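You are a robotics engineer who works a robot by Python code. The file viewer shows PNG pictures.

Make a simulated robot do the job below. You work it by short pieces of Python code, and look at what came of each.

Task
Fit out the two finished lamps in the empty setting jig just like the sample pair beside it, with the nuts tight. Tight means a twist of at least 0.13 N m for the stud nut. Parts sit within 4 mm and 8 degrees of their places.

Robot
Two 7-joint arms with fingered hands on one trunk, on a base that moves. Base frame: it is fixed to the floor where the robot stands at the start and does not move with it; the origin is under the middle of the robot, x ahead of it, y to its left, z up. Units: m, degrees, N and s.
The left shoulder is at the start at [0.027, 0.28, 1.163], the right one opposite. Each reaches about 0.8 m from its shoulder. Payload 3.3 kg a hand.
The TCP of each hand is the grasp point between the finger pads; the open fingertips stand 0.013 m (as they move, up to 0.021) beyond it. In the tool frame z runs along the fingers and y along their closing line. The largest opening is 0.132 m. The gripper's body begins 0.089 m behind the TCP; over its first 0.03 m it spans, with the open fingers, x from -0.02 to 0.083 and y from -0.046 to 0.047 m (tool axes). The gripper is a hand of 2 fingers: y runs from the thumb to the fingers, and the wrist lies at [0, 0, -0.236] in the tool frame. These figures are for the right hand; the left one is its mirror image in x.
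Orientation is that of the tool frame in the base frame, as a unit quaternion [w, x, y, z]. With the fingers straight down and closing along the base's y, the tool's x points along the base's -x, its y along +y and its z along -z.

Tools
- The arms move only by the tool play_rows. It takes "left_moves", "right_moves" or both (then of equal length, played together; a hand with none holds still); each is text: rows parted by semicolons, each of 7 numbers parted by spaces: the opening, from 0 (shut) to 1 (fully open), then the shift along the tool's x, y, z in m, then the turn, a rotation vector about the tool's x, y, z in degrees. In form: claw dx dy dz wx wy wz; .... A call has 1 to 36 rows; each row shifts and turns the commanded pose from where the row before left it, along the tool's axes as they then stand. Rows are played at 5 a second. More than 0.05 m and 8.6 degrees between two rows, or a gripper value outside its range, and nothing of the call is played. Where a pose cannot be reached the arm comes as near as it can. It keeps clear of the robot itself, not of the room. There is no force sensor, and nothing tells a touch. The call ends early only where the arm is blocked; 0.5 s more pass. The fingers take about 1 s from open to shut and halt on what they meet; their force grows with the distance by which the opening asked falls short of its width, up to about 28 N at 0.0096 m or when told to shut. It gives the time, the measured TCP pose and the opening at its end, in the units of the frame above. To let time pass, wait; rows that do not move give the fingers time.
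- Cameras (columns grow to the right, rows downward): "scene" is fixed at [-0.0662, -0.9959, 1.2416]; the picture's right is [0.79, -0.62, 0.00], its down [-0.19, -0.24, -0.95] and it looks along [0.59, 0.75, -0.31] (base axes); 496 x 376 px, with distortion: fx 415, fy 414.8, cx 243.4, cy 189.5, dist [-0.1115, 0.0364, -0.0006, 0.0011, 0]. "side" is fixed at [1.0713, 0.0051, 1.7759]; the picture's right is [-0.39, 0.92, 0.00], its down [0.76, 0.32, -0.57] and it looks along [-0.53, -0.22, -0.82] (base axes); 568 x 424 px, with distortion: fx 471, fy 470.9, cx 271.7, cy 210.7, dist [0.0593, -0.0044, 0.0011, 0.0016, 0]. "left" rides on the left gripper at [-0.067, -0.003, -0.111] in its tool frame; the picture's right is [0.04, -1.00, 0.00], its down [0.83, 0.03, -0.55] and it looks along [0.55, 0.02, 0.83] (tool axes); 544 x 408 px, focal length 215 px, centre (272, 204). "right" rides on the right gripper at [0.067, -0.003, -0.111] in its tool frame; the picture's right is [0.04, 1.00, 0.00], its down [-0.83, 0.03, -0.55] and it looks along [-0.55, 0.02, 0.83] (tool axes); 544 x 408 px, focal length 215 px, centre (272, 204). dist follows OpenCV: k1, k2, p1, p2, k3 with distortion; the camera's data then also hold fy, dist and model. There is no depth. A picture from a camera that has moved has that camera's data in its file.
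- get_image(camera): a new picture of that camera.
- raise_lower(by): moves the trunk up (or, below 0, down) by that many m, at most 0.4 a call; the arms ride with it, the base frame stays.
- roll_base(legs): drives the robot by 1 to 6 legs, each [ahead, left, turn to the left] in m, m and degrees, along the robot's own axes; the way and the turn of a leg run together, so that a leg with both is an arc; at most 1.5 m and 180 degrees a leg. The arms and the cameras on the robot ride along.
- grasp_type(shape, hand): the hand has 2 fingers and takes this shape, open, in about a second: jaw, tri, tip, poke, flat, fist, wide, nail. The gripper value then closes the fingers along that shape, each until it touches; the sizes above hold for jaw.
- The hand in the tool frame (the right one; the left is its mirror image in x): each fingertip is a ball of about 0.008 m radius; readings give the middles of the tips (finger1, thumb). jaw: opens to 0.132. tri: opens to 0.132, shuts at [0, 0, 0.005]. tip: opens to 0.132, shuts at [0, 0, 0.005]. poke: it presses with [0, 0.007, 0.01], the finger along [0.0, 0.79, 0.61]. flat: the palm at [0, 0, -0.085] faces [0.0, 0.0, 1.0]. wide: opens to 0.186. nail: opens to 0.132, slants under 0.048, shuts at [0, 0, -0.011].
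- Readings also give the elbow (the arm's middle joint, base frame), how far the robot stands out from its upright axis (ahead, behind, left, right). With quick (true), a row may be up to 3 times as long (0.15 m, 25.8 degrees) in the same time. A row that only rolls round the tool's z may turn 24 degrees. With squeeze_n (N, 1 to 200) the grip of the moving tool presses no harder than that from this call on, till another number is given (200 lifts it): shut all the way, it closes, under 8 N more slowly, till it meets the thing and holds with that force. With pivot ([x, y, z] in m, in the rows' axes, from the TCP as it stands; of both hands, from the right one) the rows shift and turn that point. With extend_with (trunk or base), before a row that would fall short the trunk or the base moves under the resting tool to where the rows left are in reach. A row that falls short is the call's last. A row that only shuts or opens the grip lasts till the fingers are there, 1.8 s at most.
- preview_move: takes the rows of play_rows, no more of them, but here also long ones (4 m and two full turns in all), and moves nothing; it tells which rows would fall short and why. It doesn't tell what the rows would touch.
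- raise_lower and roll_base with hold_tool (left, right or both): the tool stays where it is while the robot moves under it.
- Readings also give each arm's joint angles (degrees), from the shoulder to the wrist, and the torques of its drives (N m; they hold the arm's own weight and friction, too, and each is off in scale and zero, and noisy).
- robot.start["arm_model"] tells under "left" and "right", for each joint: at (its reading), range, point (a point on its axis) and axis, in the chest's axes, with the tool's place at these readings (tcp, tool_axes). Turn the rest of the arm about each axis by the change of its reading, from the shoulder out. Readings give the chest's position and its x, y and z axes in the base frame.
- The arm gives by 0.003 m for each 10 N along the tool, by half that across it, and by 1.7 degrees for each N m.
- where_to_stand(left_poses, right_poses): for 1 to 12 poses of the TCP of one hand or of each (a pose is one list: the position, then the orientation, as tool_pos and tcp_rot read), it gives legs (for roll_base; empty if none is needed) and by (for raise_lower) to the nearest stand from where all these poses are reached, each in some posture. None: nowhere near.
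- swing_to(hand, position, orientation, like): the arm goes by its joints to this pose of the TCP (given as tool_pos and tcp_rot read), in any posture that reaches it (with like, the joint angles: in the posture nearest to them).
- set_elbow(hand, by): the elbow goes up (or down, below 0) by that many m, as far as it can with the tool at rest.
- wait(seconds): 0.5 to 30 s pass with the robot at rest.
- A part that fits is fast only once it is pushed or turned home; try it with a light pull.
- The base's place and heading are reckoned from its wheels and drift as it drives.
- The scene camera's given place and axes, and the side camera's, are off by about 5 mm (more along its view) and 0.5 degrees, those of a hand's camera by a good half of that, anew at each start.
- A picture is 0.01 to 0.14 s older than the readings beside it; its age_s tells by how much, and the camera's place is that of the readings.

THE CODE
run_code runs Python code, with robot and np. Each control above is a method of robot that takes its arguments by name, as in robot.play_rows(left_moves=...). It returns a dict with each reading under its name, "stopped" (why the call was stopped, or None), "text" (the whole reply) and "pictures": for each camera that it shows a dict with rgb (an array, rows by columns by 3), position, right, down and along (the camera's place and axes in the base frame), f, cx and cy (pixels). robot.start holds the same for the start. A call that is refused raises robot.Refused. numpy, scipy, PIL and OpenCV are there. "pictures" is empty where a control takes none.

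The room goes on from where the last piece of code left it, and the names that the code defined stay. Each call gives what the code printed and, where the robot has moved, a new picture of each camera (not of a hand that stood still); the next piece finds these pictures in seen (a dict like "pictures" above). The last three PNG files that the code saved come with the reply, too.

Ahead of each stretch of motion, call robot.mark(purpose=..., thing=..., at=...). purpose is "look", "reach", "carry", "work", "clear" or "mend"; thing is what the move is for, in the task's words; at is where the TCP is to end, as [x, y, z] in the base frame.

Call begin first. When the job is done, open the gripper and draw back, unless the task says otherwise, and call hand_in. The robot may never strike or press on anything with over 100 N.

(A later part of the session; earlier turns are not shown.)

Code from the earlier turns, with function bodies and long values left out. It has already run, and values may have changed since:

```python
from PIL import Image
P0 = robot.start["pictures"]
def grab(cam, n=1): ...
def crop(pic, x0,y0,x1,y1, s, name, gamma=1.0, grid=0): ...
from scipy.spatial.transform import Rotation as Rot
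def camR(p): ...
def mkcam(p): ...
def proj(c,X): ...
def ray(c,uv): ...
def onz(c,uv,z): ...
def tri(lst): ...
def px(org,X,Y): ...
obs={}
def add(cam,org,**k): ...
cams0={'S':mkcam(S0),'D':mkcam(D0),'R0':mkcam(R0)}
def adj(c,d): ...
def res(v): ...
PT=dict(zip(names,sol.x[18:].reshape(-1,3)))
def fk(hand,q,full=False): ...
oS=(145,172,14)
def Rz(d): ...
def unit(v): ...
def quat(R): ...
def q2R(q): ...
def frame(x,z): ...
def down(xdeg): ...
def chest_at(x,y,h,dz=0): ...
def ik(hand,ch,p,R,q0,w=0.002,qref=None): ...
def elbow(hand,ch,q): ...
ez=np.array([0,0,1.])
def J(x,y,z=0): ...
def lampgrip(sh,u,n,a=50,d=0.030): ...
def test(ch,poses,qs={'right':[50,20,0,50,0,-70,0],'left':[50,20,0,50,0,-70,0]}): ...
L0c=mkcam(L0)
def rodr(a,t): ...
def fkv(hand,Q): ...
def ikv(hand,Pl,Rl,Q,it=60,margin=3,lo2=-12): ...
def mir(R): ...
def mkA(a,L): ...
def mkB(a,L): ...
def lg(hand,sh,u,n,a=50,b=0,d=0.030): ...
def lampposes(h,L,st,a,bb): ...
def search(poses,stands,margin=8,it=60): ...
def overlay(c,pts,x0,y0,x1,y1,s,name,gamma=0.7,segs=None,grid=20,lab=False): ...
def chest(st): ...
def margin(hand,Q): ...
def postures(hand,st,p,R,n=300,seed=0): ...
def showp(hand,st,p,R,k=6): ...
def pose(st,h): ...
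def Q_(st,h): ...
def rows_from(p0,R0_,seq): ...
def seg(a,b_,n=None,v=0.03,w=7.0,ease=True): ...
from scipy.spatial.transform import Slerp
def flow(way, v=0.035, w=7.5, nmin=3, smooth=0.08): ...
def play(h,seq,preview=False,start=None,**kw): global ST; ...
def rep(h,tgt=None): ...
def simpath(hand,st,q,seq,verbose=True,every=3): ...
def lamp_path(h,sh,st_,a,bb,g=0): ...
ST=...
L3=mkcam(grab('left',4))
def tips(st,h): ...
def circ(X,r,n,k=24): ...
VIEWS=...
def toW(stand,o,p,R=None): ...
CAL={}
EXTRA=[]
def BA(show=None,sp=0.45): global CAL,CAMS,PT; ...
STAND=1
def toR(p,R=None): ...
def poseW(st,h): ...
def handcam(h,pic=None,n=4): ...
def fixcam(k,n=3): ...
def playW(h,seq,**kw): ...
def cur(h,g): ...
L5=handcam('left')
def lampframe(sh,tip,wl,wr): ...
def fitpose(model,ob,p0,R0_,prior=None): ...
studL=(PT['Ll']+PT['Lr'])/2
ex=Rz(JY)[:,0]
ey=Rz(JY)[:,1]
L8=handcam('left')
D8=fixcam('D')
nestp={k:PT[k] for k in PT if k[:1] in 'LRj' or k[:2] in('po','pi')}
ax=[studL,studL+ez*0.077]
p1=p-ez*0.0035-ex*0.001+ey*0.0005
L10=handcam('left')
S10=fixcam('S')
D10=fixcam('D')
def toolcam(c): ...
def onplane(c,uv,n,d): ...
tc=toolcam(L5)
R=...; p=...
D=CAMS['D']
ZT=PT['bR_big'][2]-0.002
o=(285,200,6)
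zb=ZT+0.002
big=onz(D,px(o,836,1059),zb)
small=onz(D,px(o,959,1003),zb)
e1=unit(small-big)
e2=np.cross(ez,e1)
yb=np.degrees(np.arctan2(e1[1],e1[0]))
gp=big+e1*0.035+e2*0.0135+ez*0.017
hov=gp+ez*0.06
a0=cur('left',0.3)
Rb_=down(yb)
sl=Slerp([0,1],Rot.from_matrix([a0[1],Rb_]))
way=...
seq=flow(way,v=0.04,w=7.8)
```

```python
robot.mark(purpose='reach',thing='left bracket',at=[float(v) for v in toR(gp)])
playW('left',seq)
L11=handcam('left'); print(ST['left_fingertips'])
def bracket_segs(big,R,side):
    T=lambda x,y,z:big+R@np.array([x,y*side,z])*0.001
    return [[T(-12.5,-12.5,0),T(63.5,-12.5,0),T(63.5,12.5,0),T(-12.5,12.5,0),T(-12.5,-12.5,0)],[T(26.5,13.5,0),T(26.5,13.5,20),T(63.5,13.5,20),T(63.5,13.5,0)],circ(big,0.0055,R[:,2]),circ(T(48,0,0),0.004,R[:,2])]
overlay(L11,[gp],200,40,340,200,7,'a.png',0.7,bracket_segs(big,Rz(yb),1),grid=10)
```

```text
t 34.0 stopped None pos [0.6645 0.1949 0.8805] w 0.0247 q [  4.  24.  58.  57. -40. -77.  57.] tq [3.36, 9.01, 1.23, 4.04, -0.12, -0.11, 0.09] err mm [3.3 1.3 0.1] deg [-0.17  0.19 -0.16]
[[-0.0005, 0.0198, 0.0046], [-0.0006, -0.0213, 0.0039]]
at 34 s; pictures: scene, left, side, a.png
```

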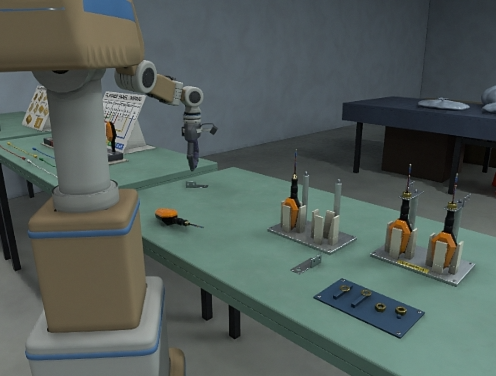

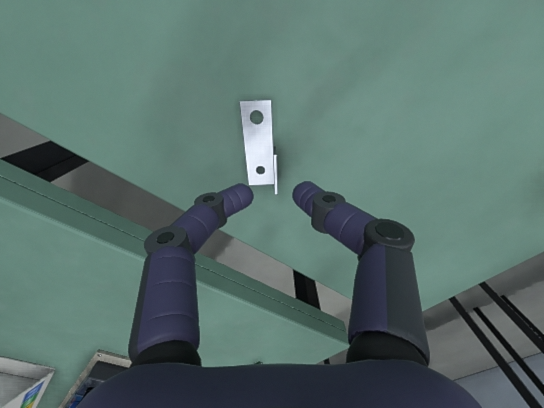

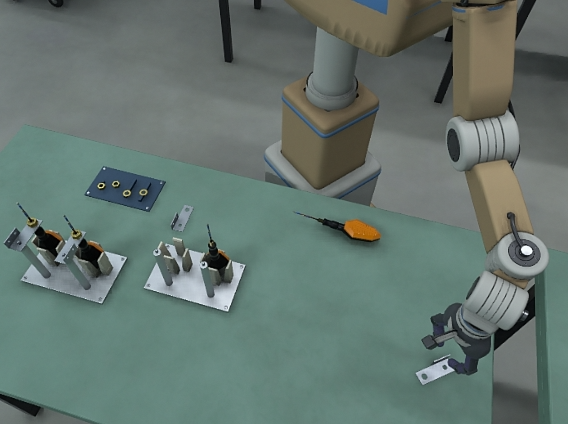

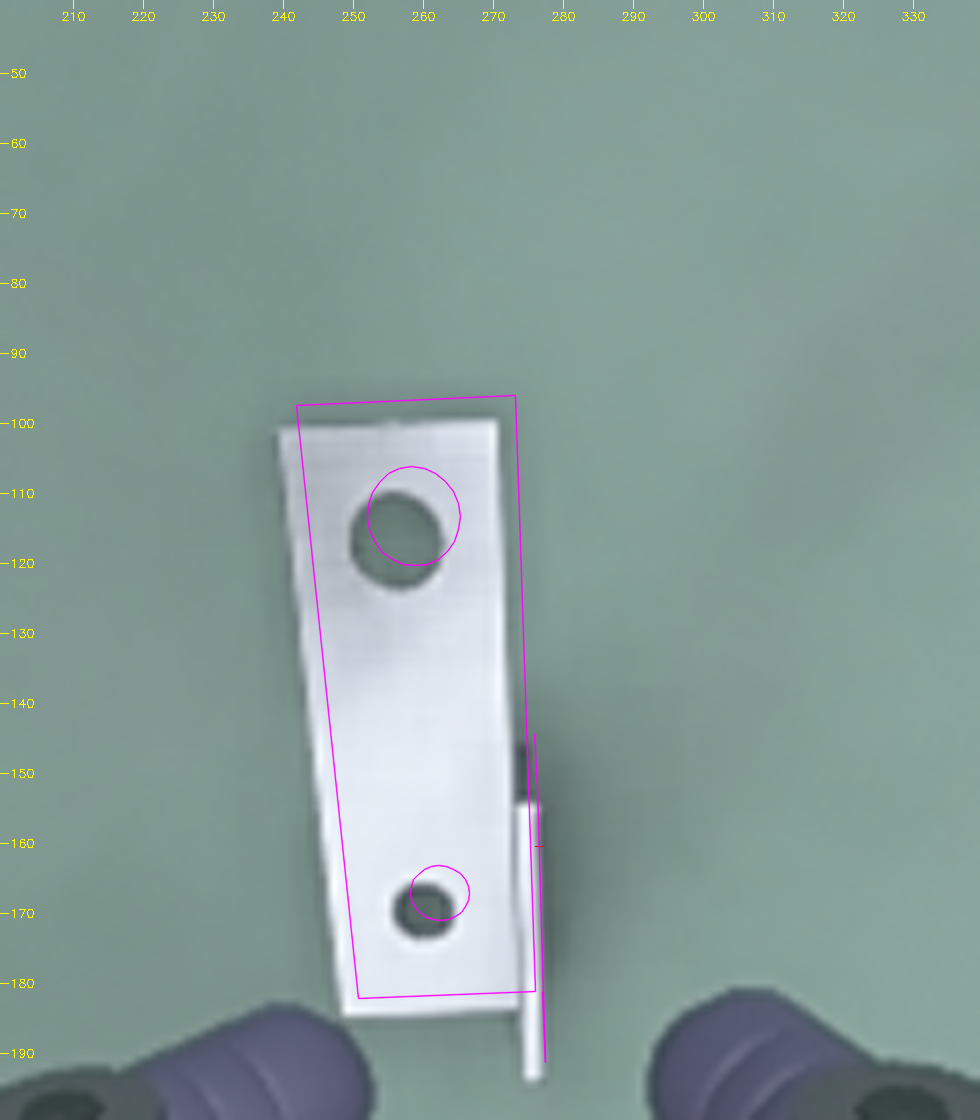

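```python
VIEWS['L11']=dict(c=L11['raw'],kind='left',stand=1)
add('L11',(200,40,7),bL_c1=(278,429),bL_c2=(498,419),bL_c3=(343,1017),bL_big=(396,540),bL_small=(423,911),bL_f1=(528,803),bL_f2=(533,1081))
add('D',(285,200,6),bL_c1=(827,1113),bL_c2=(781,1039),bL_c3=(1022,1021),bL_small=(959,1003),bL_f1=(893,968),bL_f2=(993,928))
add('S',oS,bL_f1=(712,133),bL_f2=(573,130))
BA([k for k in obs if k.startswith('bL')]+['bR_big','bR_small','j_np','j_nm','j_fm','j_fp','t_np','t_fp'])
big=PT['bL_big']; e1=PT['bL_small']-big; e1[2]=0; e1=unit(e1); e2=np.cross(ez,e1); yb=np.degrees(np.arctan2(e1[1],e1[0])); print(yb)
for k in obs:
    if k.startswith('bL'): print(k,(Rz(-yb)@(PT[k]-big)*1000).round(1))
```

```text
cost 61.8 n 559
S [ 8.4 -0.2 -9.5] [-0.03  0.06  0.31]
D [-0.8 -3.7  4.2] [-0.12  0.11 -0.05]
left [-1.2 -1.2 -3. ] [ 0.39  0.09 -0.04]
right [ 2.4 -2.8 -0.4] [0.17 0.03 0.  ]
st1 [-1.9  1.2] -0.4
st2 [ 0. -0.] -0.0
tipoff [-0.5299]
S rms 0.27  []
D rms 0.2  []
R0 rms 0.21 [ 0.08 -0.   -0.09 -0.03  0.03  0.04] []
R1 rms 0.23 [-0.   -0.07  0.06  0.07  0.02  0.  ] []
L1 rms 0.24 [-0.07 -0.09 -0.05  0.07 -0.03 -0.04] []
R2 rms 0.2 [-0.11 -0.02 -0.1   0.   -0.06 -0.04] []
L2 rms 0.14 [ 0.01  0.11  0.02 -0.08  0.03 -0.03] []
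L3 rms 0.26 [-0.1   0.07 -0.03 -0.02 -0.02 -0.05] []
L4 rms 0.17 [ 0.3  -0.11  0.18  0.01  0.03  0.05] []
L7 rms 0.14 [ 0.04 -0.24 -0.06  0.21  0.07 -0.07] []
L8 rms 0.16 [-0.1   0.21 -0.29 -0.05 -0.05  0.08] []
L10 rms 0.24 [ 0.33  0.1   0.29 -0.05  0.08 -0.  ] []
L11 rms 0.06 [ 0.14 -0.23 -0.11  0.05  0.02  0.01] []
bL_big [0.697  0.1786 0.8041]
bL_c1 [0.7147 0.1795 0.8014]
bL_c2 [0.6968 0.1612 0.8002]
bL_c3 [0.6603 0.2319 0.8042]
bL_small [0.6632 0.2116 0.8053]
bL_f1 [0.6683 0.1861 0.824 ]
bL_f2 [0.6418 0.2129 0.824 ]
bR_big [ 0.5246 -0.4552  0.8022]
bR_small [ 0.5725 -0.4489  0.8027]
j_np [ 0.6121 -0.2524  0.8066]
j_nm [ 0.6328 -0.4523  0.8074]
j_fm [ 0.7521 -0.439   0.8062]
j_fp [ 0.7308 -0.2409  0.8084]
t_np [ 0.4768 -0.5575  0.8035]
t_fp [ 0.56   -0.5486  0.8036]
135.74113910132803
bL_big [0. 0. 0.]
bL_c1 [-12.  -12.9  -2.6]
bL_c2 [-12.   12.7  -3.8]
bL_c3 [ 63.5 -12.5   0.2]
bL_small [47.3  0.   1.2]
bL_f1 [25.8 14.6 20. ]
bL_f2 [63.5 14.  19.9]
at 34 s; pictures: none, as the robot has not moved
```

```python
def same(ns,ax=2,s=0.0002):
    def fn(P):
        z=np.array([P(n)[ax] for n in ns]); return (z-z.mean())/s
    return fn
def dist_(a,b_,d,s=0.0003): return lambda P:(np.linalg.norm(P(a)-P(b_))-d)/s
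EXTRA[:]=[same(['bL_big','bL_small','bL_c1','bL_c2','bL_c3','bR_big','bR_small'],s=0.0004),same(['j_np','j_nm','j_fm','j_fp','s_np','s_fm'],s=0.0005),same(['t_np','t_nm','t_fp','t_fm']),
 same(['Lf','Lb','Ll','Lr','Rf','Rb','Rl','Rr']),same(['postL','postR']),same(['pinL','pinR']),same(['W1','W2']),same(['N1','N2']),same(['bL_f1','bL_f2']),same(['Ash','Bsh'],s=0.0005),same(['Atip','Btip'],s=0.0005),
 same(['postL','pinL'],0),same(['postL','pinL'],1),same(['postR','pinR'],0),same(['postR','pinR'],1),same(['stipL','stipR']),same(['snutL','snutR'])]
BA([k for k in obs if k.startswith('bL')]+['bR_big','j_np','t_np','postL','postR','pinL','Lend','Ltip','W1','N1','snutL'])
big=PT['bL_big']; e1=PT['bL_small']-big; e1[2]=0; e1=unit(e1); e2=np.cross(ez,e1); yb=np.degrees(np.arctan2(e1[1],e1[0])); print(yb)
for k in obs:
    if k.startswith('bL'): print(k,(Rz(-yb)@(PT[k]-big)*1000).round(1))
print(np.linalg.norm(PT['postL']-PT['postR']),np.linalg.norm(PT['j_np']-PT['j_nm']))
```

```text
cost 67.5 n 610
S [ 8.  -0.7 -9.2] [-0.06  0.09  0.23]
D [-0.3 -3.9  3.8] [-0.14  0.08  0.01]
left [-1.2 -1.  -3. ] [ 0.44  0.11 -0.06]
right [ 2.5 -2.8 -0.4] [ 0.15  0.03 -0.03]
st1 [-1.6  1.4] -0.44
st2 [0. 0.] -0.0
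tipoff [-0.4376]
S rms 0.29  []
D rms 0.22  []
R0 rms 0.21 [ 0.06  0.01 -0.06 -0.03  0.01  0.04] []
R1 rms 0.23 [ 0.   -0.08  0.05  0.07  0.01  0.  ] []
L1 rms 0.23 [-0.07 -0.07 -0.03  0.06 -0.03 -0.04] []
R2 rms 0.2 [-0.09 -0.   -0.11 -0.01 -0.04 -0.05] []
L2 rms 0.14 [ 0.02  0.13  0.03 -0.1   0.03 -0.03] []
L3 rms 0.25 [-0.1   0.1  -0.02 -0.02 -0.02 -0.05] []
L4 rms 0.18 [ 0.31 -0.16  0.23  0.02  0.03  0.05] []
L7 rms 0.14 [ 0.07 -0.28 -0.07  0.19  0.06 -0.05] []
L8 rms 0.18 [-0.12  0.25 -0.32 -0.03 -0.05  0.09] []
L10 rms 0.24 [ 0.32  0.13  0.29 -0.04  0.09 -0.02] []
L11 rms 0.07 [ 0.13 -0.28 -0.13  0.06  0.03  0.  ] []
bL_big [0.6975 0.1786 0.8027]
bL_c1 [0.7154 0.1791 0.8026]
bL_c2 [0.6977 0.1608 0.8026]
bL_c3 [0.6605 0.2323 0.8026]
bL_small [0.6631 0.2122 0.8026]
bL_f1 [0.6688 0.1861 0.8233]
bL_f2 [0.6422 0.213  0.8233]
bR_big [ 0.5248 -0.4554  0.8026]
j_np [ 0.6123 -0.2526  0.807 ]
t_np [ 0.477  -0.5577  0.8039]
postL [ 0.7099 -0.2935  0.9457]
postR [ 0.7205 -0.3929  0.9457]
pinL [ 0.7099 -0.2933  0.9554]
Lend [ 0.6626 -0.2991  0.9589]
Ltip [ 0.6621 -0.3     1.0234]
W1 [ 0.5264 -0.5788  0.8126]
N1 [ 0.5293 -0.6598  0.8114]
snutL [ 0.7493 -0.5608  0.957 ]
135.72056118802297
bL_big [0. 0. 0.]
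bL_c1 [-12.5 -12.8  -0.1]
bL_c2 [-12.6  12.7  -0.1]
bL_c3 [ 64.  -12.6  -0. ]
bL_small [48.1 -0.  -0. ]
bL_f1 [25.8 14.7 20.6]
bL_f2 [63.6 14.1 20.6]
0.10003528778501855 0.20093952225652637
at 34 s; pictures: none, as the robot has not moved
```

```python
gp=big+e1*0.035+e2*0.0142+ez*0.017; Rb_=down(yb)
# the fingers' middle is 0.7 mm off the TCP along -y
gp=gp+Rb_[:,1]*0.0005
robot.mark(purpose='reach',thing='left bracket',at=[float(v) for v in toR(gp)])
playW('left',flow([cur('left',0.18),(gp+ez*0.03,Rb_,0.17),(gp,Rb_,0.16)],v=0.015))
L12=handcam('left')
overlay(L12,[gp],190,60,350,260,6,'a.png',0.7,bracket_segs(big,Rz(yb),1),grid=10)
```

```text
t 36.7 stopped None pos [0.6584 0.1935 0.819 ] w 0.0204 q [  7.  28.  47.  36. -26. -59.  49.] tq [3.9, 9.75, 1.15, 3.59, -0.07, -0.02, 0.05] err mm [-2.9 -2.2 -0.7] deg [ 0.11 -0.04 -0.1 ]
at 37 s; pictures: scene, left, side, a.png
```

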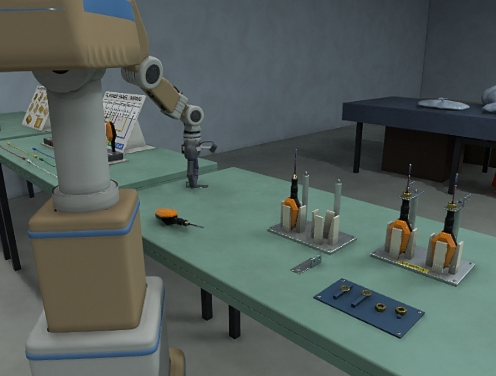

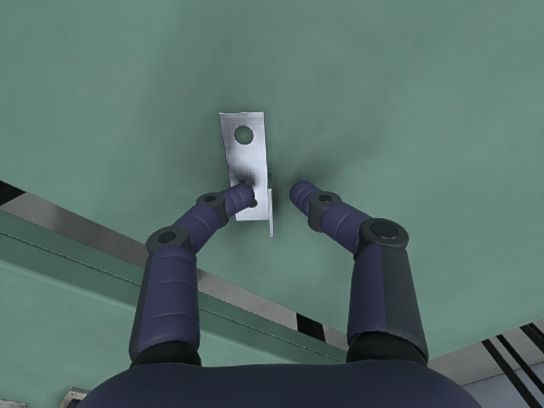

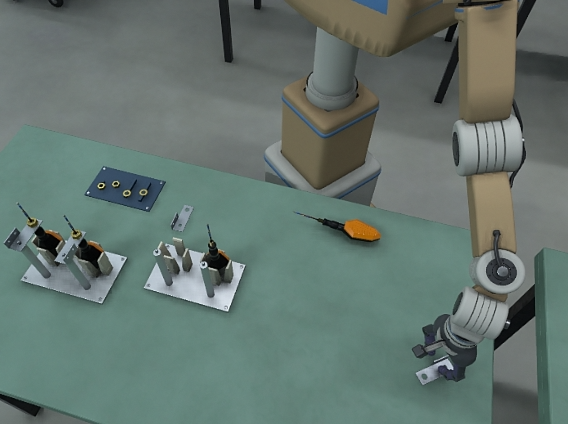

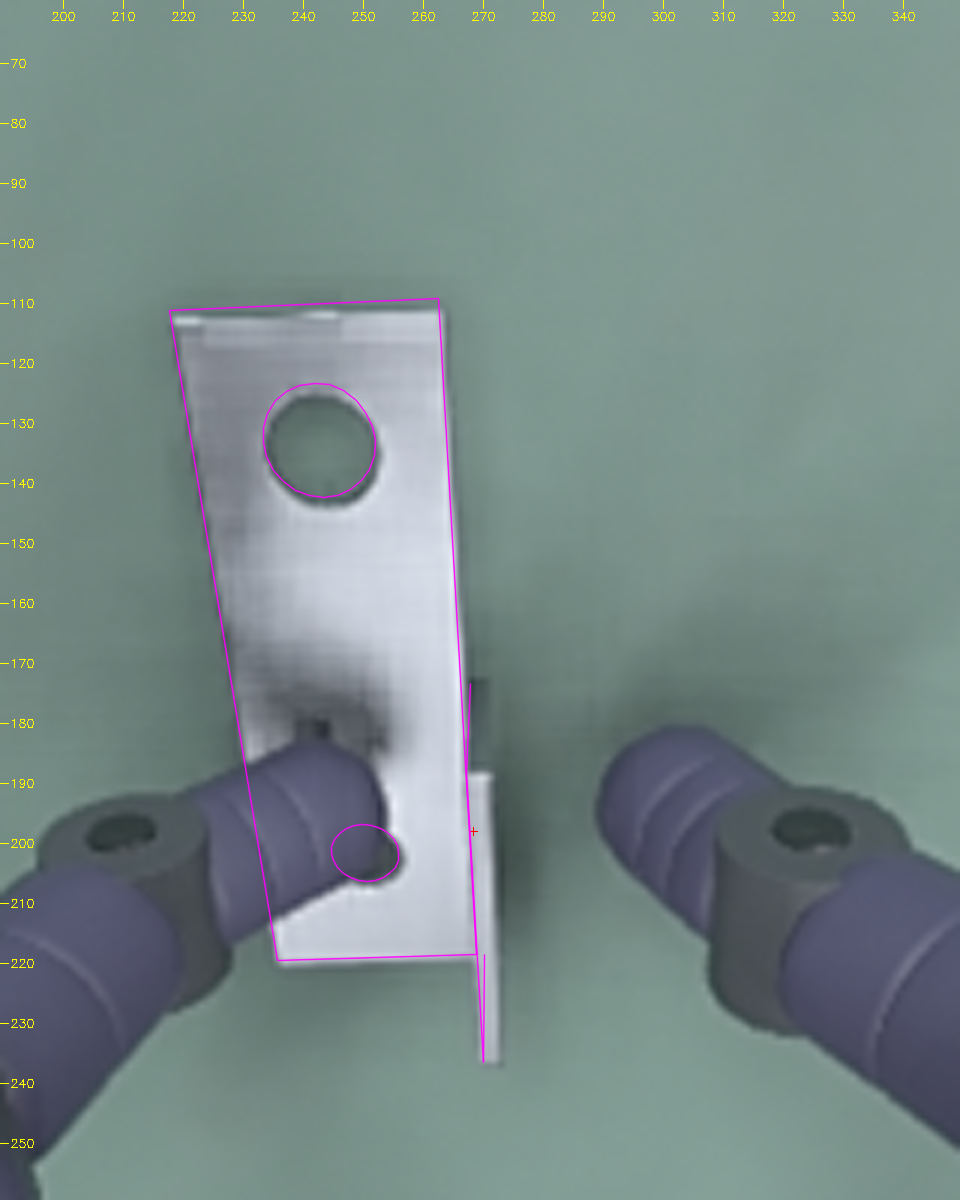

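```python
VIEWS['L12']=dict(c=L12['raw'],kind='left',stand=1)
add('L12',(190,60,6),bL_c1=(172,319),bL_c2=(443,311),bL_c3=(279,966),bL_big=(323,449),bL_f1=(480,773),bL_f2=(490,1064))
p,R,_=cur('left',0)
playW('left',[(p,R,0)]); print(ST['left_fingertips'])
L13=handcam('left')
sL=PT['Lend'].copy(); sL[2]=PT['postL'][2]
pseat=sL+ex*0.035+ey*0.0142+ez*0.020
robot.mark(purpose='carry',thing='left bracket',at=[float(v) for v in toR(pseat)])
playW('left',flow([cur('left',0),(p+ez*0.05,R,0)],v=0.02)); print(ST['left_fingertips'])
L14=handcam('left')
Image.fromarray(np.hstack([crop(L13,205,90,305,250,6,None,0.7,10),crop(L14,205,90,305,250,6,None,0.7,10)])).save('a.png')
```

```text
t 38.0 stopped None pos [0.6584 0.1938 0.8189] w 0.0000 q [  7.  28.  47.  35. -26. -59.  49.] tq [4.44, 9.77, 0.89, 3.53, -0.07, -0.01, 0.07] err mm [ 0.   0.3 -0.1] deg [ 0.  0. -0.]
[[-0.0002, 0.0063, 0.0046], [0.0003, -0.0057, 0.0044]]
t 39.5 stopped None pos [0.661  0.1934 0.8691] w 0.0000 q [  4.  23.  56.  56. -38. -74.  56.] tq [4.39, 10.21, 0.81, 3.71, 0.05, 0.03, 0.03] err mm [ 2.6 -0.1  0.1] deg [-0.  0. -0.]
[[-0.0002, 0.0063, 0.0046], [0.0, -0.0062, 0.0024]]
at 39 s; pictures: scene, left, side, a.png
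```

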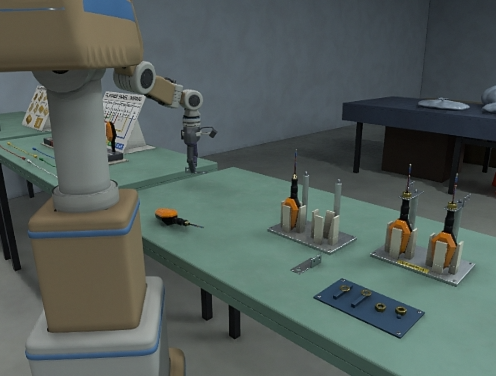

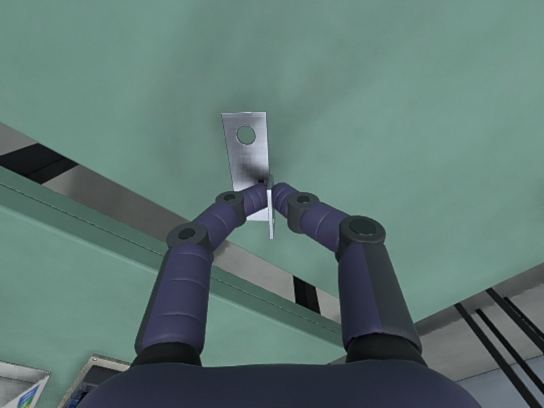

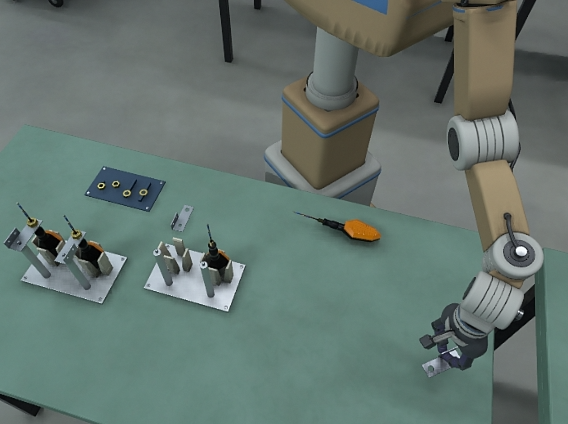

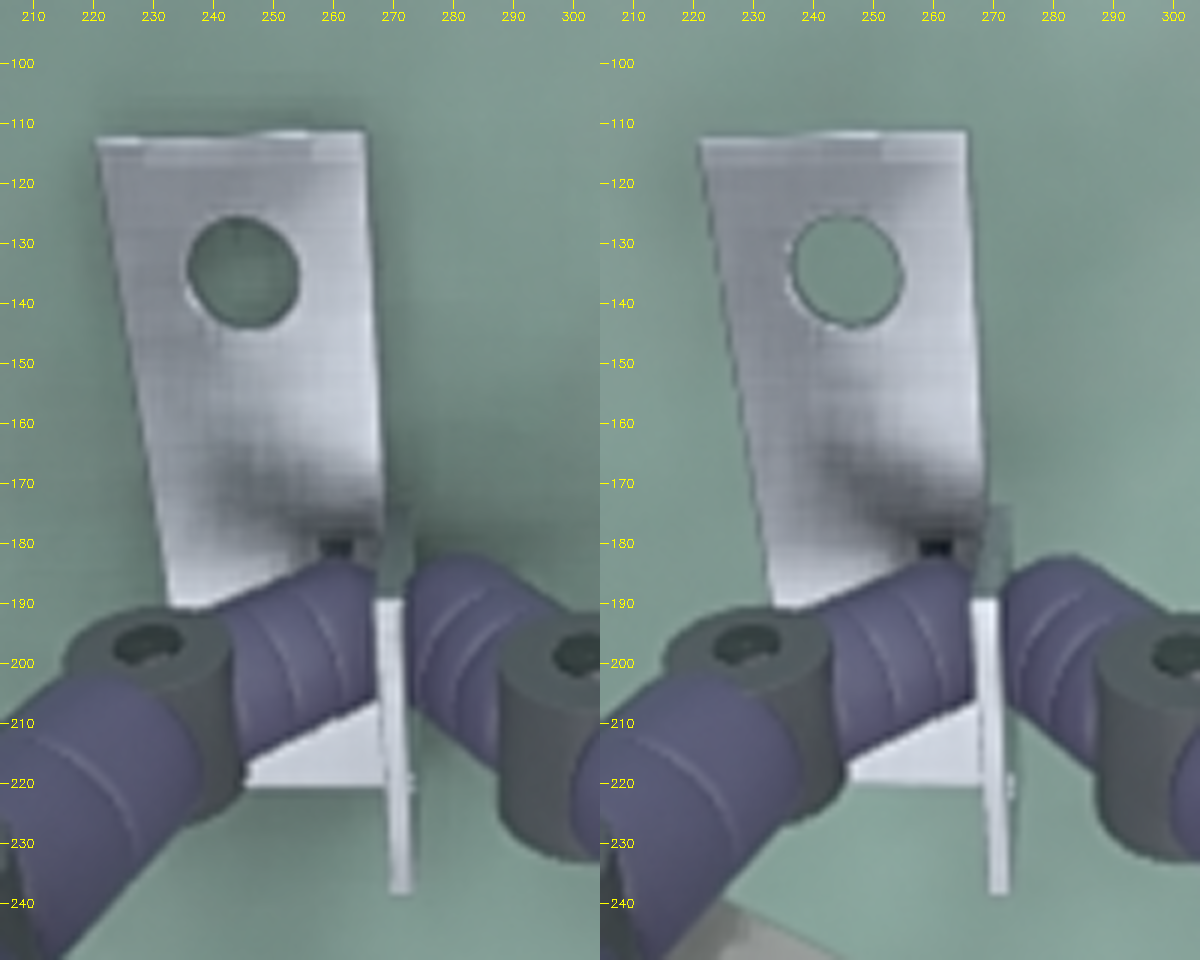

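```python
BA(['bL_big','bL_f1','bL_f2','Lend','Ltip','postL','pinL'])
big=PT['bL_big']; e1=PT['bL_small']-big; e1[2]=0; e1=unit(e1); yb=np.degrees(np.arctan2(e1[1],e1[0]))
BM={k[3:]:Rz(-yb)@(PT[k]-big) for k in obs if k.startswith('bL')}
X=onplane(CAMS['L12'],px((190,60,6),478,680),e1,big@e1+BM['f1'][0]); BM['fb']=Rz(-yb)@(X-big)
for k in BM: print(k,(BM[k]*1000).round(1))
def tcam(h,c):
    d=adj(c['raw'],CAL[h]); p,R=pose(c['st'],h); d['pos']=R.T@(d['pos']-p); d['R']=R.T@d['R']; return d
tc=tcam('left',L14); o=(205,90,6)
ob=[(tc,k,px(o,*uv)) for k,uv in dict(c1=(100,138),c2=(367,130),big=(246,271),f1=(385,600),f2=(398,893),fb=(395,505)).items()]
Rflip=np.diag([1.,-1,-1])
pbT,RbT=fitpose(BM,ob,np.array([-0.035,0.0142,0.017]),Rflip)
print(pbT,np.degrees(Rot.from_matrix(RbT@Rflip.T).as_rotvec()))
# the same for the bracket lying in L12 as a check
tc2=tcam('left',L12); ob=[(tc2,k,obs['bL_'+k]['L12']) for k in ('c1','c2','c3','big','f1','f2')]
a_,b_=fitpose(BM,ob,np.array([-0.035,0.0142,0.017]),Rflip); print(a_,np.degrees(Rot.from_matrix(b_@Rflip.T).as_rotvec()))
overlay(tc,[],205,90,305,250,7,'a.png',0.7,bracket_segs(pbT,RbT,1),grid=10)
```

```text
cost 69.6 n 628
S [ 8.1 -1.  -9.5] [-0.09  0.09  0.23]
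D [-0.2 -4.   3.5] [-0.15  0.07  0.01]
left [-1.4 -1.3 -3.1] [ 0.41  0.13 -0.07]
right [ 2.5 -2.9 -0.4] [ 0.15  0.02 -0.03]
st1 [-1.4  1.5] -0.45
st2 [ 0. -0.] 0.0
tipoff [-0.6331]
S rms 0.29  [('Bwr', [-0.7, -1.1]), ('Awr', [-1.1, -0.5])]
D rms 0.22  []
R0 rms 0.2 [ 0.05  0.01 -0.05 -0.02  0.01  0.04] []
R1 rms 0.23 [ 0.   -0.08  0.05  0.07  0.01  0.  ] []
L1 rms 0.23 [-0.07 -0.07 -0.04  0.06 -0.04 -0.04] []
R2 rms 0.21 [-0.1   0.   -0.12 -0.02 -0.04 -0.06] []
L2 rms 0.14 [ 0.02  0.12  0.03 -0.09  0.04 -0.03] []
L3 rms 0.25 [-0.13  0.12 -0.   -0.02 -0.02 -0.05] []
L4 rms 0.18 [ 0.29 -0.16  0.29  0.02  0.03  0.05] []
L7 rms 0.15 [ 0.08 -0.29 -0.08  0.2   0.06 -0.05] []
L8 rms 0.18 [-0.1   0.22 -0.29 -0.03 -0.05  0.09] []
L10 rms 0.24 [ 0.32  0.1   0.28 -0.03  0.09 -0.02] []
L11 rms 0.12 [ 0.18 -0.11  0.15  0.02  0.03  0.01] []
L12 rms 0.12 [-0.08 -0.13 -0.46  0.02 -0.01 -0.01] []
bL_big [0.6975 0.1788 0.8024]
bL_f1 [0.6686 0.1865 0.8223]
bL_f2 [0.642  0.2132 0.8223]
Lend [ 0.6626 -0.2992  0.9588]
Ltip [ 0.6621 -0.3001  1.0233]
postL [ 0.7099 -0.2935  0.9456]
pinL [ 0.7099 -0.2933  0.9553]
big [0. 0. 0.]
c1 [-12.5 -12.8  -0.1]
c2 [-12.4  12.6  -0.1]
c3 [ 64.1 -12.6  -0. ]
small [48.2 -0.  -0. ]
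f1 [26.  14.7 19.9]
f2 [63.7 14.1 19.9]
fb [26.  14.2 -1.1]
fit res [-0.2 -0.1 -0.1  0.4 -0.1 -0.2  0.3 -0.1 -0.3  0.   0.7  0. ]
[-0.0332  0.0153  0.017 ] [4.4769 0.2257 0.0314]
fit res [ 0.1  0.1 -0.  -0.1 -0.  -0.1 -0.   0.1  0.1 -0.  -0.1  0.1]
[-0.0347  0.0172  0.0172] [-0.0258 -0.094   0.0326]
at 39 s; pictures: a.png
```

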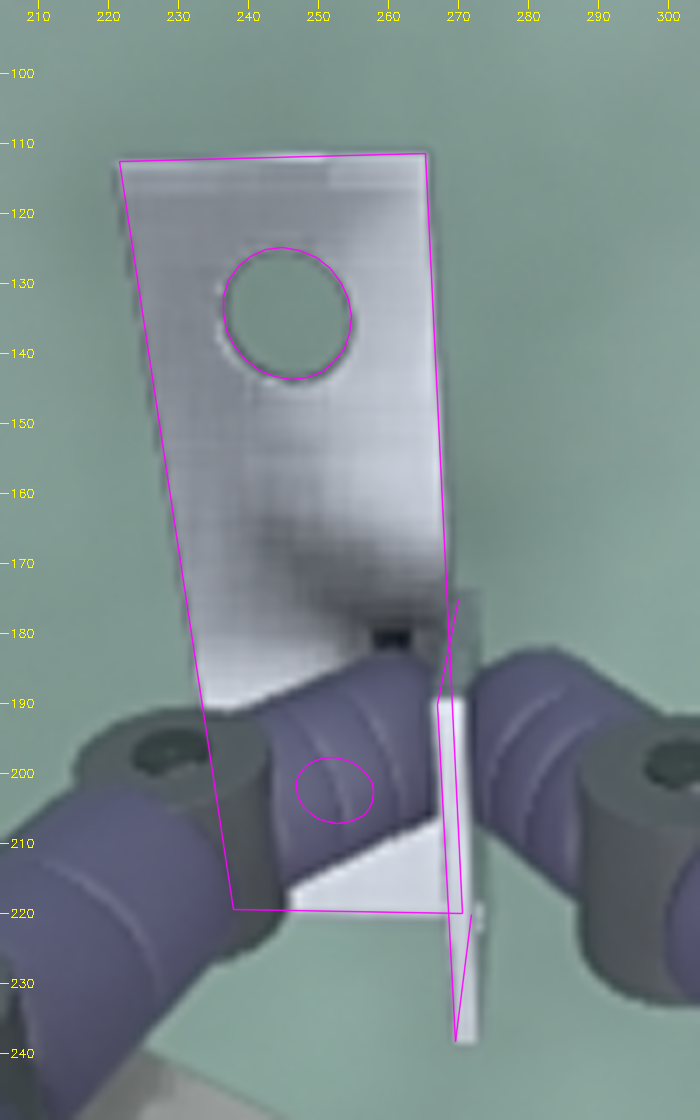

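```python
def toolfor(pw,Rw,pT,RT):
    R=Rw@RT.T; return pw-R@pT,R
d_=PT['pinL']-PT['Lend']; yL=np.degrees(np.arctan2(d_[1],d_[0])); print(yL,np.linalg.norm(d_[:2]))
hp=PT['Ltip']+ez*0.014
ph,Rh=toolfor(hp,Rz(yL),pbT,RbT)
sL=PT['Lend'].copy(); sL[2]=PT['postL'][2]+0.003
ps,Rs=toolfor(sL,Rz(yL),pbT,RbT); print(ph,ps)
a0=cur('left',0); sl=Slerp([0,1],Rot.from_matrix([a0[1],Rh]))
way=[a0,(np.array([0.66,0.05,0.96]),sl(0.3).as_matrix(),0),(np.array([0.69,-0.17,1.05]),sl(0.8).as_matrix(),0),(ph,Rh,0)]
seq=flow(way,v=0.035,w=7); print(len(seq))
q=simpath('left',ST,Q_(ST,'left'),seq+seg(way[-1],(ps,Rs,0),6))
r=playW('left',seq+seg(way[-1],(ps,Rs,0),6),preview=True)
```

```text
7.014118822345555 0.04769677564658574
[ 0.6931 -0.2795  1.053 ] [ 0.6936 -0.2786  0.9642]
21
   0 [0.662 0.182 0.875] [  5.  20.  56.  60. -33. -78.  49.] 0.0
   3 [0.66  0.114 0.923] [  7.   7.  55.  84. -24. -93.  25.] 0.0
   6 [0.66  0.042 0.964] [   6.    2.   42.   97.   -8. -102.    2.] 0.0
   9 [ 0.667 -0.026  1.001] [   8.    4.   25.  102.    5. -109.  -14.] 0.0
   12 [ 0.68  -0.092  1.033] [  15.    3.   17.  101.    2. -113.  -22.] 0.0
   15 [ 0.69  -0.163  1.05 ] [  22.    1.    8.   94.    1. -113.  -33.] 0.0
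   18 [ 0.693 -0.247  1.053] [  31.   -3.   -1.   81.    4. -109.  -45.] 0.0
   21 [ 0.693 -0.279  1.044] [  34.   -5.   -2.   72.    1. -104.  -48.] 0.0
   24 [ 0.693 -0.279  0.99 ] [ 33.  -4.   1.  63.  -9. -93. -40.] 0.0
   26 [ 0.694 -0.279  0.964] [ 35.  -2.   1.  55. -23. -87. -28.] 0.0
worst 0.0 min margin 1.0
every row is in reach
left fingertips at the last pose, as now bent (base frame): [[0.695, -0.283, 0.962], [0.694, -0.271, 0.963]]
at 39 s; pictures: scene, side
```

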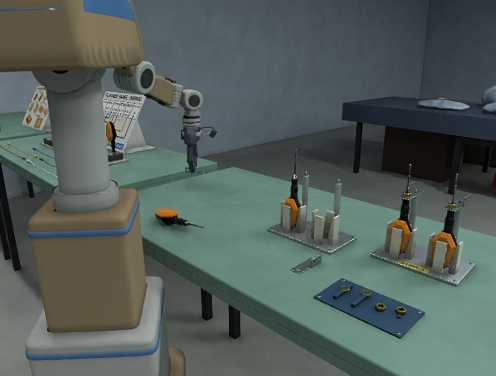

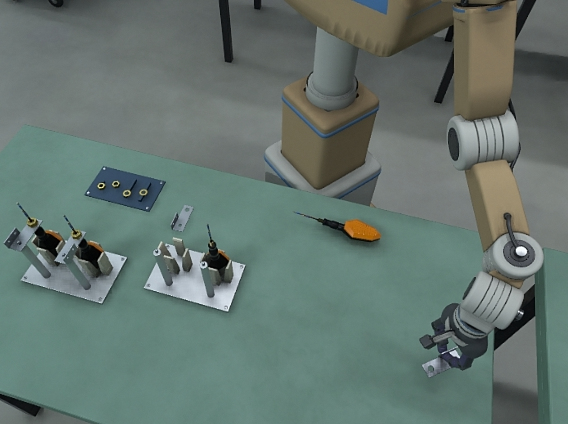

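```python
way=[a0,(np.array([0.675,0.05,0.935]),sl(0.3).as_matrix(),0),(np.array([0.715,-0.12,1.01]),sl(0.75).as_matrix(),0),(np.array([0.71,-0.22,1.05]),sl(0.97).as_matrix(),0),(ph,Rh,0)]
seq=flow(way,v=0.035,w=7); print(len(seq))
q=simpath('left',ST,Q_(ST,'left'),seq,verbose=False)
playW('left',seq); print(ST['left_fingertips'])
L15=handcam('left'); S15=fixcam('S'); D15=fixcam('D')
p,R=poseW(ST,'left'); bs=bracket_segs(p+R@pbT,R@RbT,1)
pts={k:PT[k] for k in ('Ltip','Lend','pinL','postL','Lf','Ll','Lr','Lb','Rl','Rf','Rr','Rb','postR','pinR')}
overlay(L15,pts,160,50,330,230,6,'a.png',0.7,bs,grid=10)
Image.fromarray(np.hstack([overlay(S15,[],275,120,335,200,10,None,0.6,bs,grid=10),overlay(D15,[],180,200,240,280,10,None,0.6,bs,grid=10)])).save('b.png')
```

```text
22
worst 0.0 min margin 6.4
t 44.4 stopped None pos [ 0.6948 -0.2778  1.0536] w 0.0000 q [  41.  -10.   23.   65.  -62. -110.   -2.] tq [12.79, -1.08, -1.16, 3.94, -0.12, 0.07, 0.0] err mm [-0.2 -1.   0.6] deg [ 0.02 -0.15  0.43]
[[-0.0002, 0.0063, 0.0046], [-0.0002, -0.0053, 0.0042]]
at 44 s; pictures: scene, left, side, a.png, b.png
```

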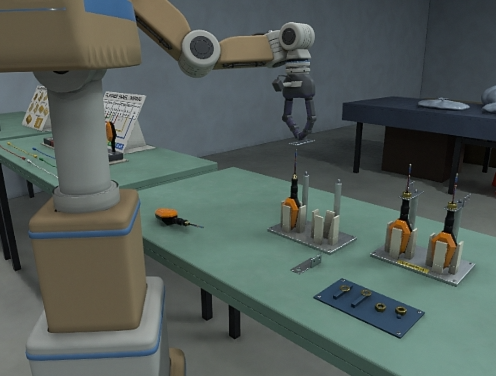

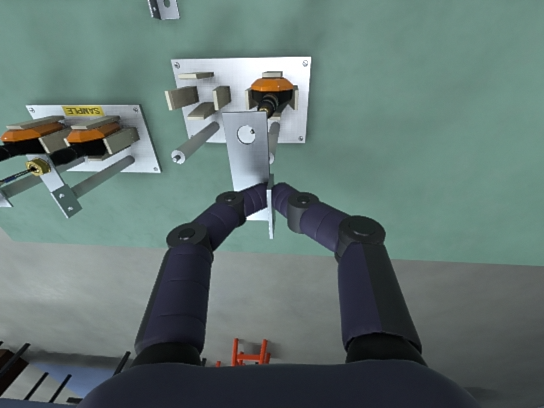

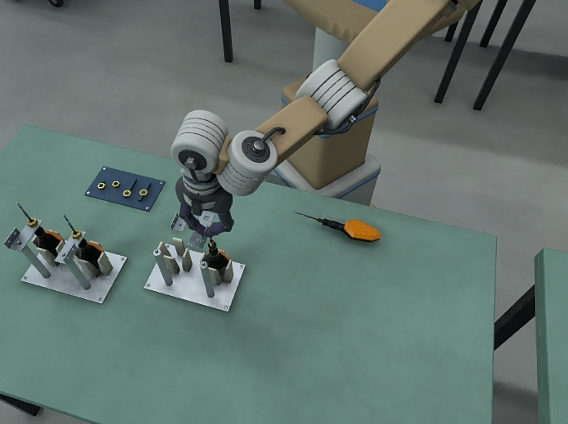

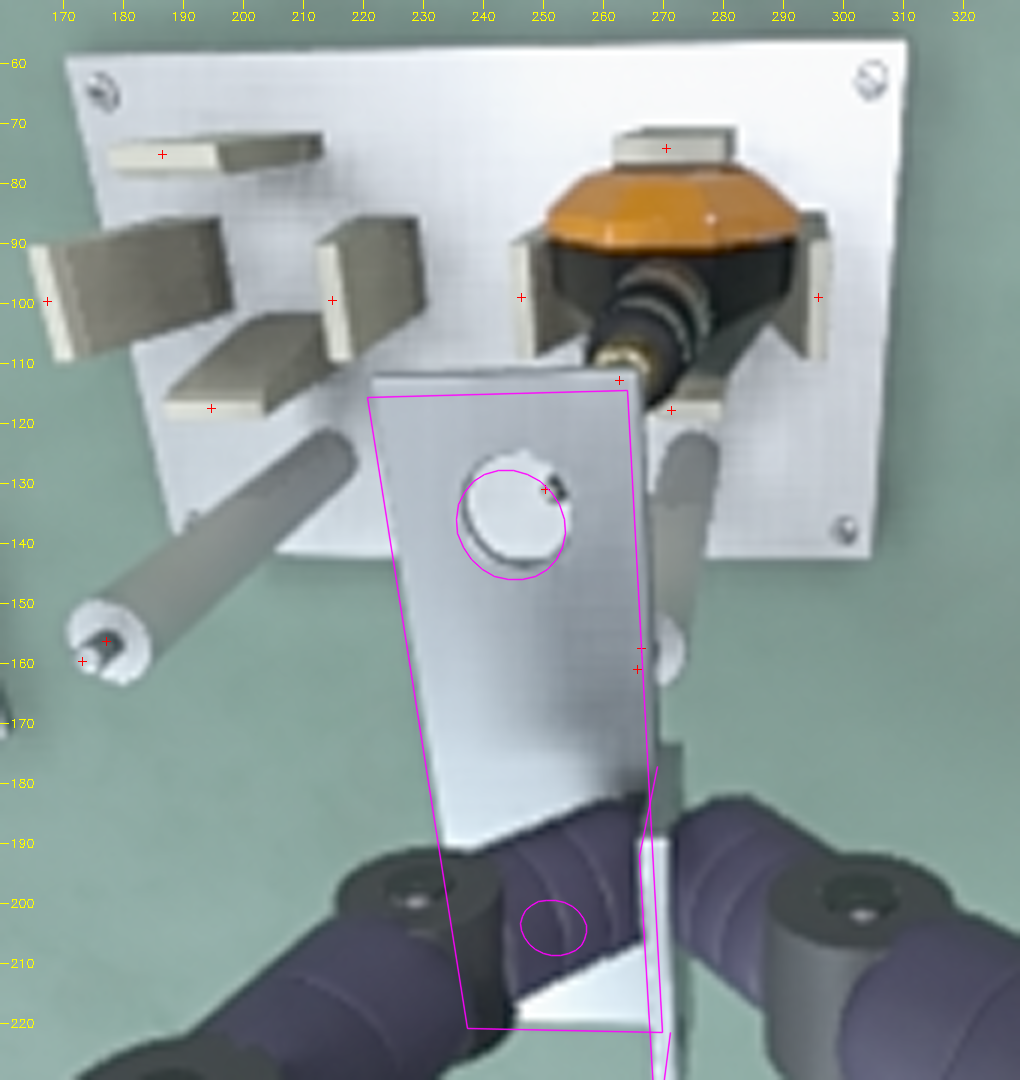

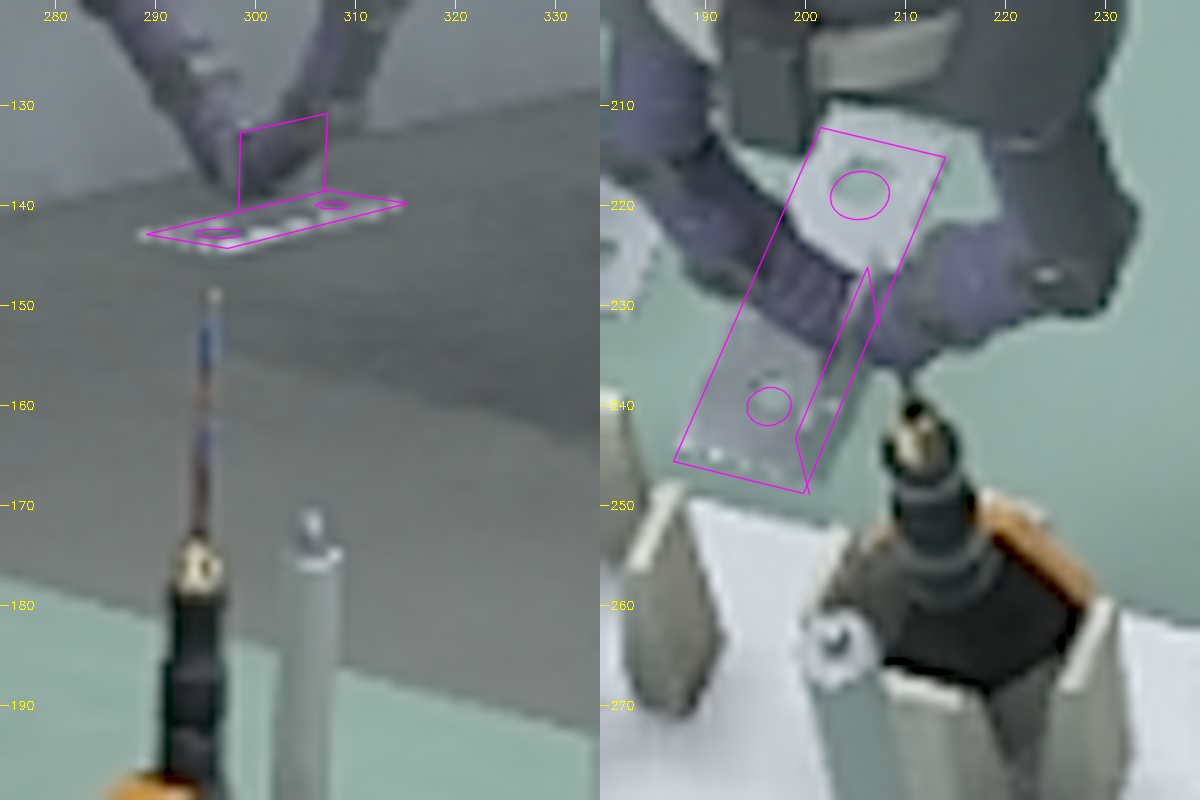

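```python
for n,c,st in [('L0',mkcam(P0['left']),robot.start),('L0b',L0c,robot.start),('L3',L3,L3['st'])]+[(n,globals()[n]['raw'],globals()[n]['st']) for n in ['L4','L5','L6','L7','L8','L9','L10','L11','L12','L13','L14','L15']]:
    p,R=pose(st,'left'); print(n,(R.T@(c['pos']-p)*1000).round(1),np.degrees(Rot.from_matrix(R.T@c['R']).as_rotvec()).round(2))
for n,c in [('seen',mkcam(seen['left'])),('now',mkcam(grab('left')))]: print(n,c['pos'],L15['raw']['pos'])
c=mkcam(ST['pictures']['left']) if 'left' in ST['pictures'] else None
print(ST['pictures'].keys())
if c: p,R=pose(ST,'left'); print((R.T@(c['pos']-p)*1000).round(1))
print(robot.get_image(camera='left')['text'])
```

```text
L0 [ -66.3   -3.9 -111.2] [-26.71  25.68 -84.87]
L0b [ -66.3   -3.9 -111.2] [-26.71  25.68 -84.87]
L3 [ -67.3   -4.2 -110.2] [-26.68  25.67 -84.91]
L4 [ -67.2   -3.3 -110.8] [-26.8   25.63 -84.92]
L5 [ -67.1   -3.4 -110.9] [-26.83  25.61 -84.94]
L6 [ -66.7   -3.5 -109.8] [-26.74  25.66 -84.87]
L7 [ -65.5   -3.1 -109.2] [-26.82  25.42 -84.91]
L8 [ -67.7   -3.1 -108.6] [-26.63  25.66 -85.02]
L9 [ -66.3   -1.8 -110.6] [-26.52  25.6  -84.86]
L10 [ -67.2   -2.4 -111.3] [-26.72  25.49 -84.99]
L11 [ -65.8   -3.  -110.6] [-26.77  25.54 -85.05]
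L12 [ -66.7   -2.1 -110.2] [-26.73  25.63 -84.98]
L13 [ -66.7   -2.1 -110.2] [-26.73  25.64 -84.97]
L14 [ -65.3   -2.6 -110.3] [-26.73  25.65 -85.05]
L15 [ -66.7   -3.5 -110.8] [-26.7   25.51 -84.87]
seen [ 0.6272 -0.2749  1.1639] [ 0.6272 -0.2749  1.1639]
now [ 0.6272 -0.2749  1.1639] [ 0.6272 -0.2749  1.1639]
dict_keys([])
taken
at 44 s; pictures: none, as the robot has not moved
```

```python
MOUNT={'left':(np.array([-0.0667,-0.0031,-0.1107]),Rot.from_rotvec(np.radians([-26.72,25.6,-84.93])).as_matrix())}
rr=[]
for c,st in [(cams0['R0'],robot.start)]:
    p,R=pose(st,'right'); print((R.T@(c['pos']-p)*1000).round(1),np.degrees(Rot.from_matrix(R.T@c['R']).as_rotvec()).round(2))
M=np.diag([-1.,1,1]); MOUNT['right']=(M@MOUNT['left'][0],M@MOUNT['left'][1]@M@np.diag([1.,1,1]))
# mirror image: right = M R diag(-1,1,1); but the picture's right is not mirrored, so take it from the start reading
p,R=pose(robot.start,'right'); MOUNT['right']=(np.array([0.0667,-0.0031,-0.1107]),R.T@cams0['R0']['R']); print(MOUNT['right'][1].T,MOUNT['left'][1].T)
def camT(h):
    # calibrated camera in the tool frame
    c=dict(pos=MOUNT[h][0],R=MOUNT[h][1],f=214.7,fy=214.7,cx=272.,cy=204.,dist=np.zeros(5)); return adj(c,CAL[h])
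def tool_of(h,c):
    t=camT(h); R=c['R']@t['R'].T; return c['pos']-R@t['pos'],R
def handcam(h,n=4):
    c=mkcam(grab(h,n)); raw=dict(c); c=adj(c,CAL[h]); c['pos'],c['R']=toW(STAND,CAL['st%d'%STAND],c['pos'],c['R']); c['raw']=raw; c['tool']=tool_of(h,c); c['st']=ST; return c
def tcam(h,c): d=camT(h); d['rgb']=c['rgb']; return d
def now(h): return handcam(h,1)['tool']
def go(h,seq,start,preview=False,**kw):
    global ST
    txt=rows_from(start[0],start[1],seq)
    if preview: print(robot.preview_move(**{h+'_moves':txt})['text']); return
    ST=robot.play_rows(**{h+'_moves':txt},**kw); p,R=now(h)
    print('t %.1f stopped %s pos %s w %.4f q %s tq %s err mm %s deg %s'%(ST['time_s'],ST['stopped'],p,ST[h+'_width'],Q_(ST,h).round(0),ST[h+'_joint torques'],((p-seq[-1][0])*1000).round(1),np.degrees(Rot.from_matrix(R@seq[-1][1].T).as_rotvec()).round(2)))
VIEWS['L15']=dict(c=L15['raw'],kind='left',stand=1)
add('L15',(160,50,6),Lf=(668,150),Ll=(820,298),Lr=(522,298),Rl=(335,301),Rf=(163,156),Rr=(51,303),Rb=(214,408),postR=(109,642),pinR=(89,660),j_np=(907,40),j_nm=(65,56),j_fp=(870,558),Ltip=(553,491))
BA(['Ltip','Lend','pinL','postL'])
tc=tcam('left',L15); o=(160,50,6)
ob=[(tc,k,px((205,90,6),*uv)) for k,uv in dict(c1=(100,138),c2=(367,130),big=(246,271),f1=(385,600),f2=(398,893),fb=(395,505)).items()]
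pbT,RbT=fitpose(BM,ob,np.array([-0.035,0.0142,0.017]),Rflip); print(pbT,np.degrees(Rot.from_matrix(RbT@Rflip.T).as_rotvec()))
p,R=tool_of('left',CAMS['L15']); hb=p+R@pbT; print('hole',hb,'hole-tip',(hb-PT['Ltip'])*1000,'hole-end',(hb-PT['Lend'])*1000,'small-pin',(hb+R@RbT@BM['small']-PT['pinL'])*1000,np.degrees(Rot.from_matrix(R@RbT).as_rotvec()))
overlay(tc,[],205,90,305,250,7,'a.png',0.7,bracket_segs(pbT,RbT,1),grid=10)
```

```text
[  66.4   -3.5 -109.7] [-26.63 -25.6   84.93]
[[ 0.0409  0.9992  0.0004]
 [-0.833   0.0343 -0.5523]
 [-0.5518  0.0222  0.8337]] [[ 0.0409 -0.9992  0.0006]
 [ 0.8324  0.0338 -0.5531]
 [ 0.5526  0.0231  0.8331]]
cost 73.2 n 660
S [ 8.  -0.9 -9.3] [-0.1   0.1   0.23]
D [-0.1 -3.4  3.9] [-0.12  0.07  0.02]
left [-1.4 -1.4 -3.2] [ 0.41  0.16 -0.07]
right [ 2.5 -3.  -0.3] [ 0.16  0.01 -0.04]
st1 [-1.5  1.5] -0.47
st2 [-0.  0.] -0.0
tipoff [-0.7559]
S rms 0.3  [('Bwr', [-0.7, -1.2]), ('Awr', [-1.2, -0.5])]
D rms 0.22  []
R0 rms 0.2 [ 0.05  0.01 -0.03 -0.02  0.    0.04] []
R1 rms 0.23 [ 0.   -0.08  0.06  0.07  0.01  0.  ] []
L1 rms 0.23 [-0.08 -0.05 -0.02  0.04 -0.04 -0.04] []
R2 rms 0.21 [-0.08  0.   -0.11 -0.02 -0.03 -0.06] []
L2 rms 0.13 [ 0.    0.12  0.05 -0.1   0.02 -0.02] []
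L3 rms 0.24 [-0.14  0.14  0.03 -0.02 -0.02 -0.05] []
L4 rms 0.19 [ 0.31 -0.17  0.34  0.02  0.03  0.05] []
L7 rms 0.17 [ 0.13 -0.35  0.03  0.23  0.09 -0.06] []
L8 rms 0.17 [-0.01  0.15 -0.26 -0.   -0.04  0.08] []
L10 rms 0.25 [ 0.46  0.04  0.29 -0.01  0.09 -0.04] []
L11 rms 0.12 [ 0.19 -0.08  0.16  0.01  0.04  0.01] []
L12 rms 0.12 [-0.04 -0.12 -0.41  0.02 -0.   -0.01] []
L15 rms 0.17 [-0.27  0.09 -0.36 -0.01 -0.01  0.03] []
Ltip [ 0.6621 -0.2999  1.0231]
Lend [ 0.6626 -0.2992  0.9585]
pinL [ 0.7099 -0.2934  0.955 ]
postL [ 0.7098 -0.2935  0.9454]
fit res [-0.2 -0.1 -0.1  0.4 -0.1 -0.2  0.3 -0.1 -0.3  0.   0.7  0. ]
[-0.0348  0.0149  0.0165] [4.5038 0.2016 0.1351]
hole [ 0.66   -0.3012  1.0388] hole-tip [-2.1108 -1.2509 15.6089] hole-end [-2.5171 -1.9643 80.2133] small-pin [-2.0425 -1.7464 83.7873] [ 0.0224 -0.0785  7.198 ]
at 44 s; pictures: a.png
```

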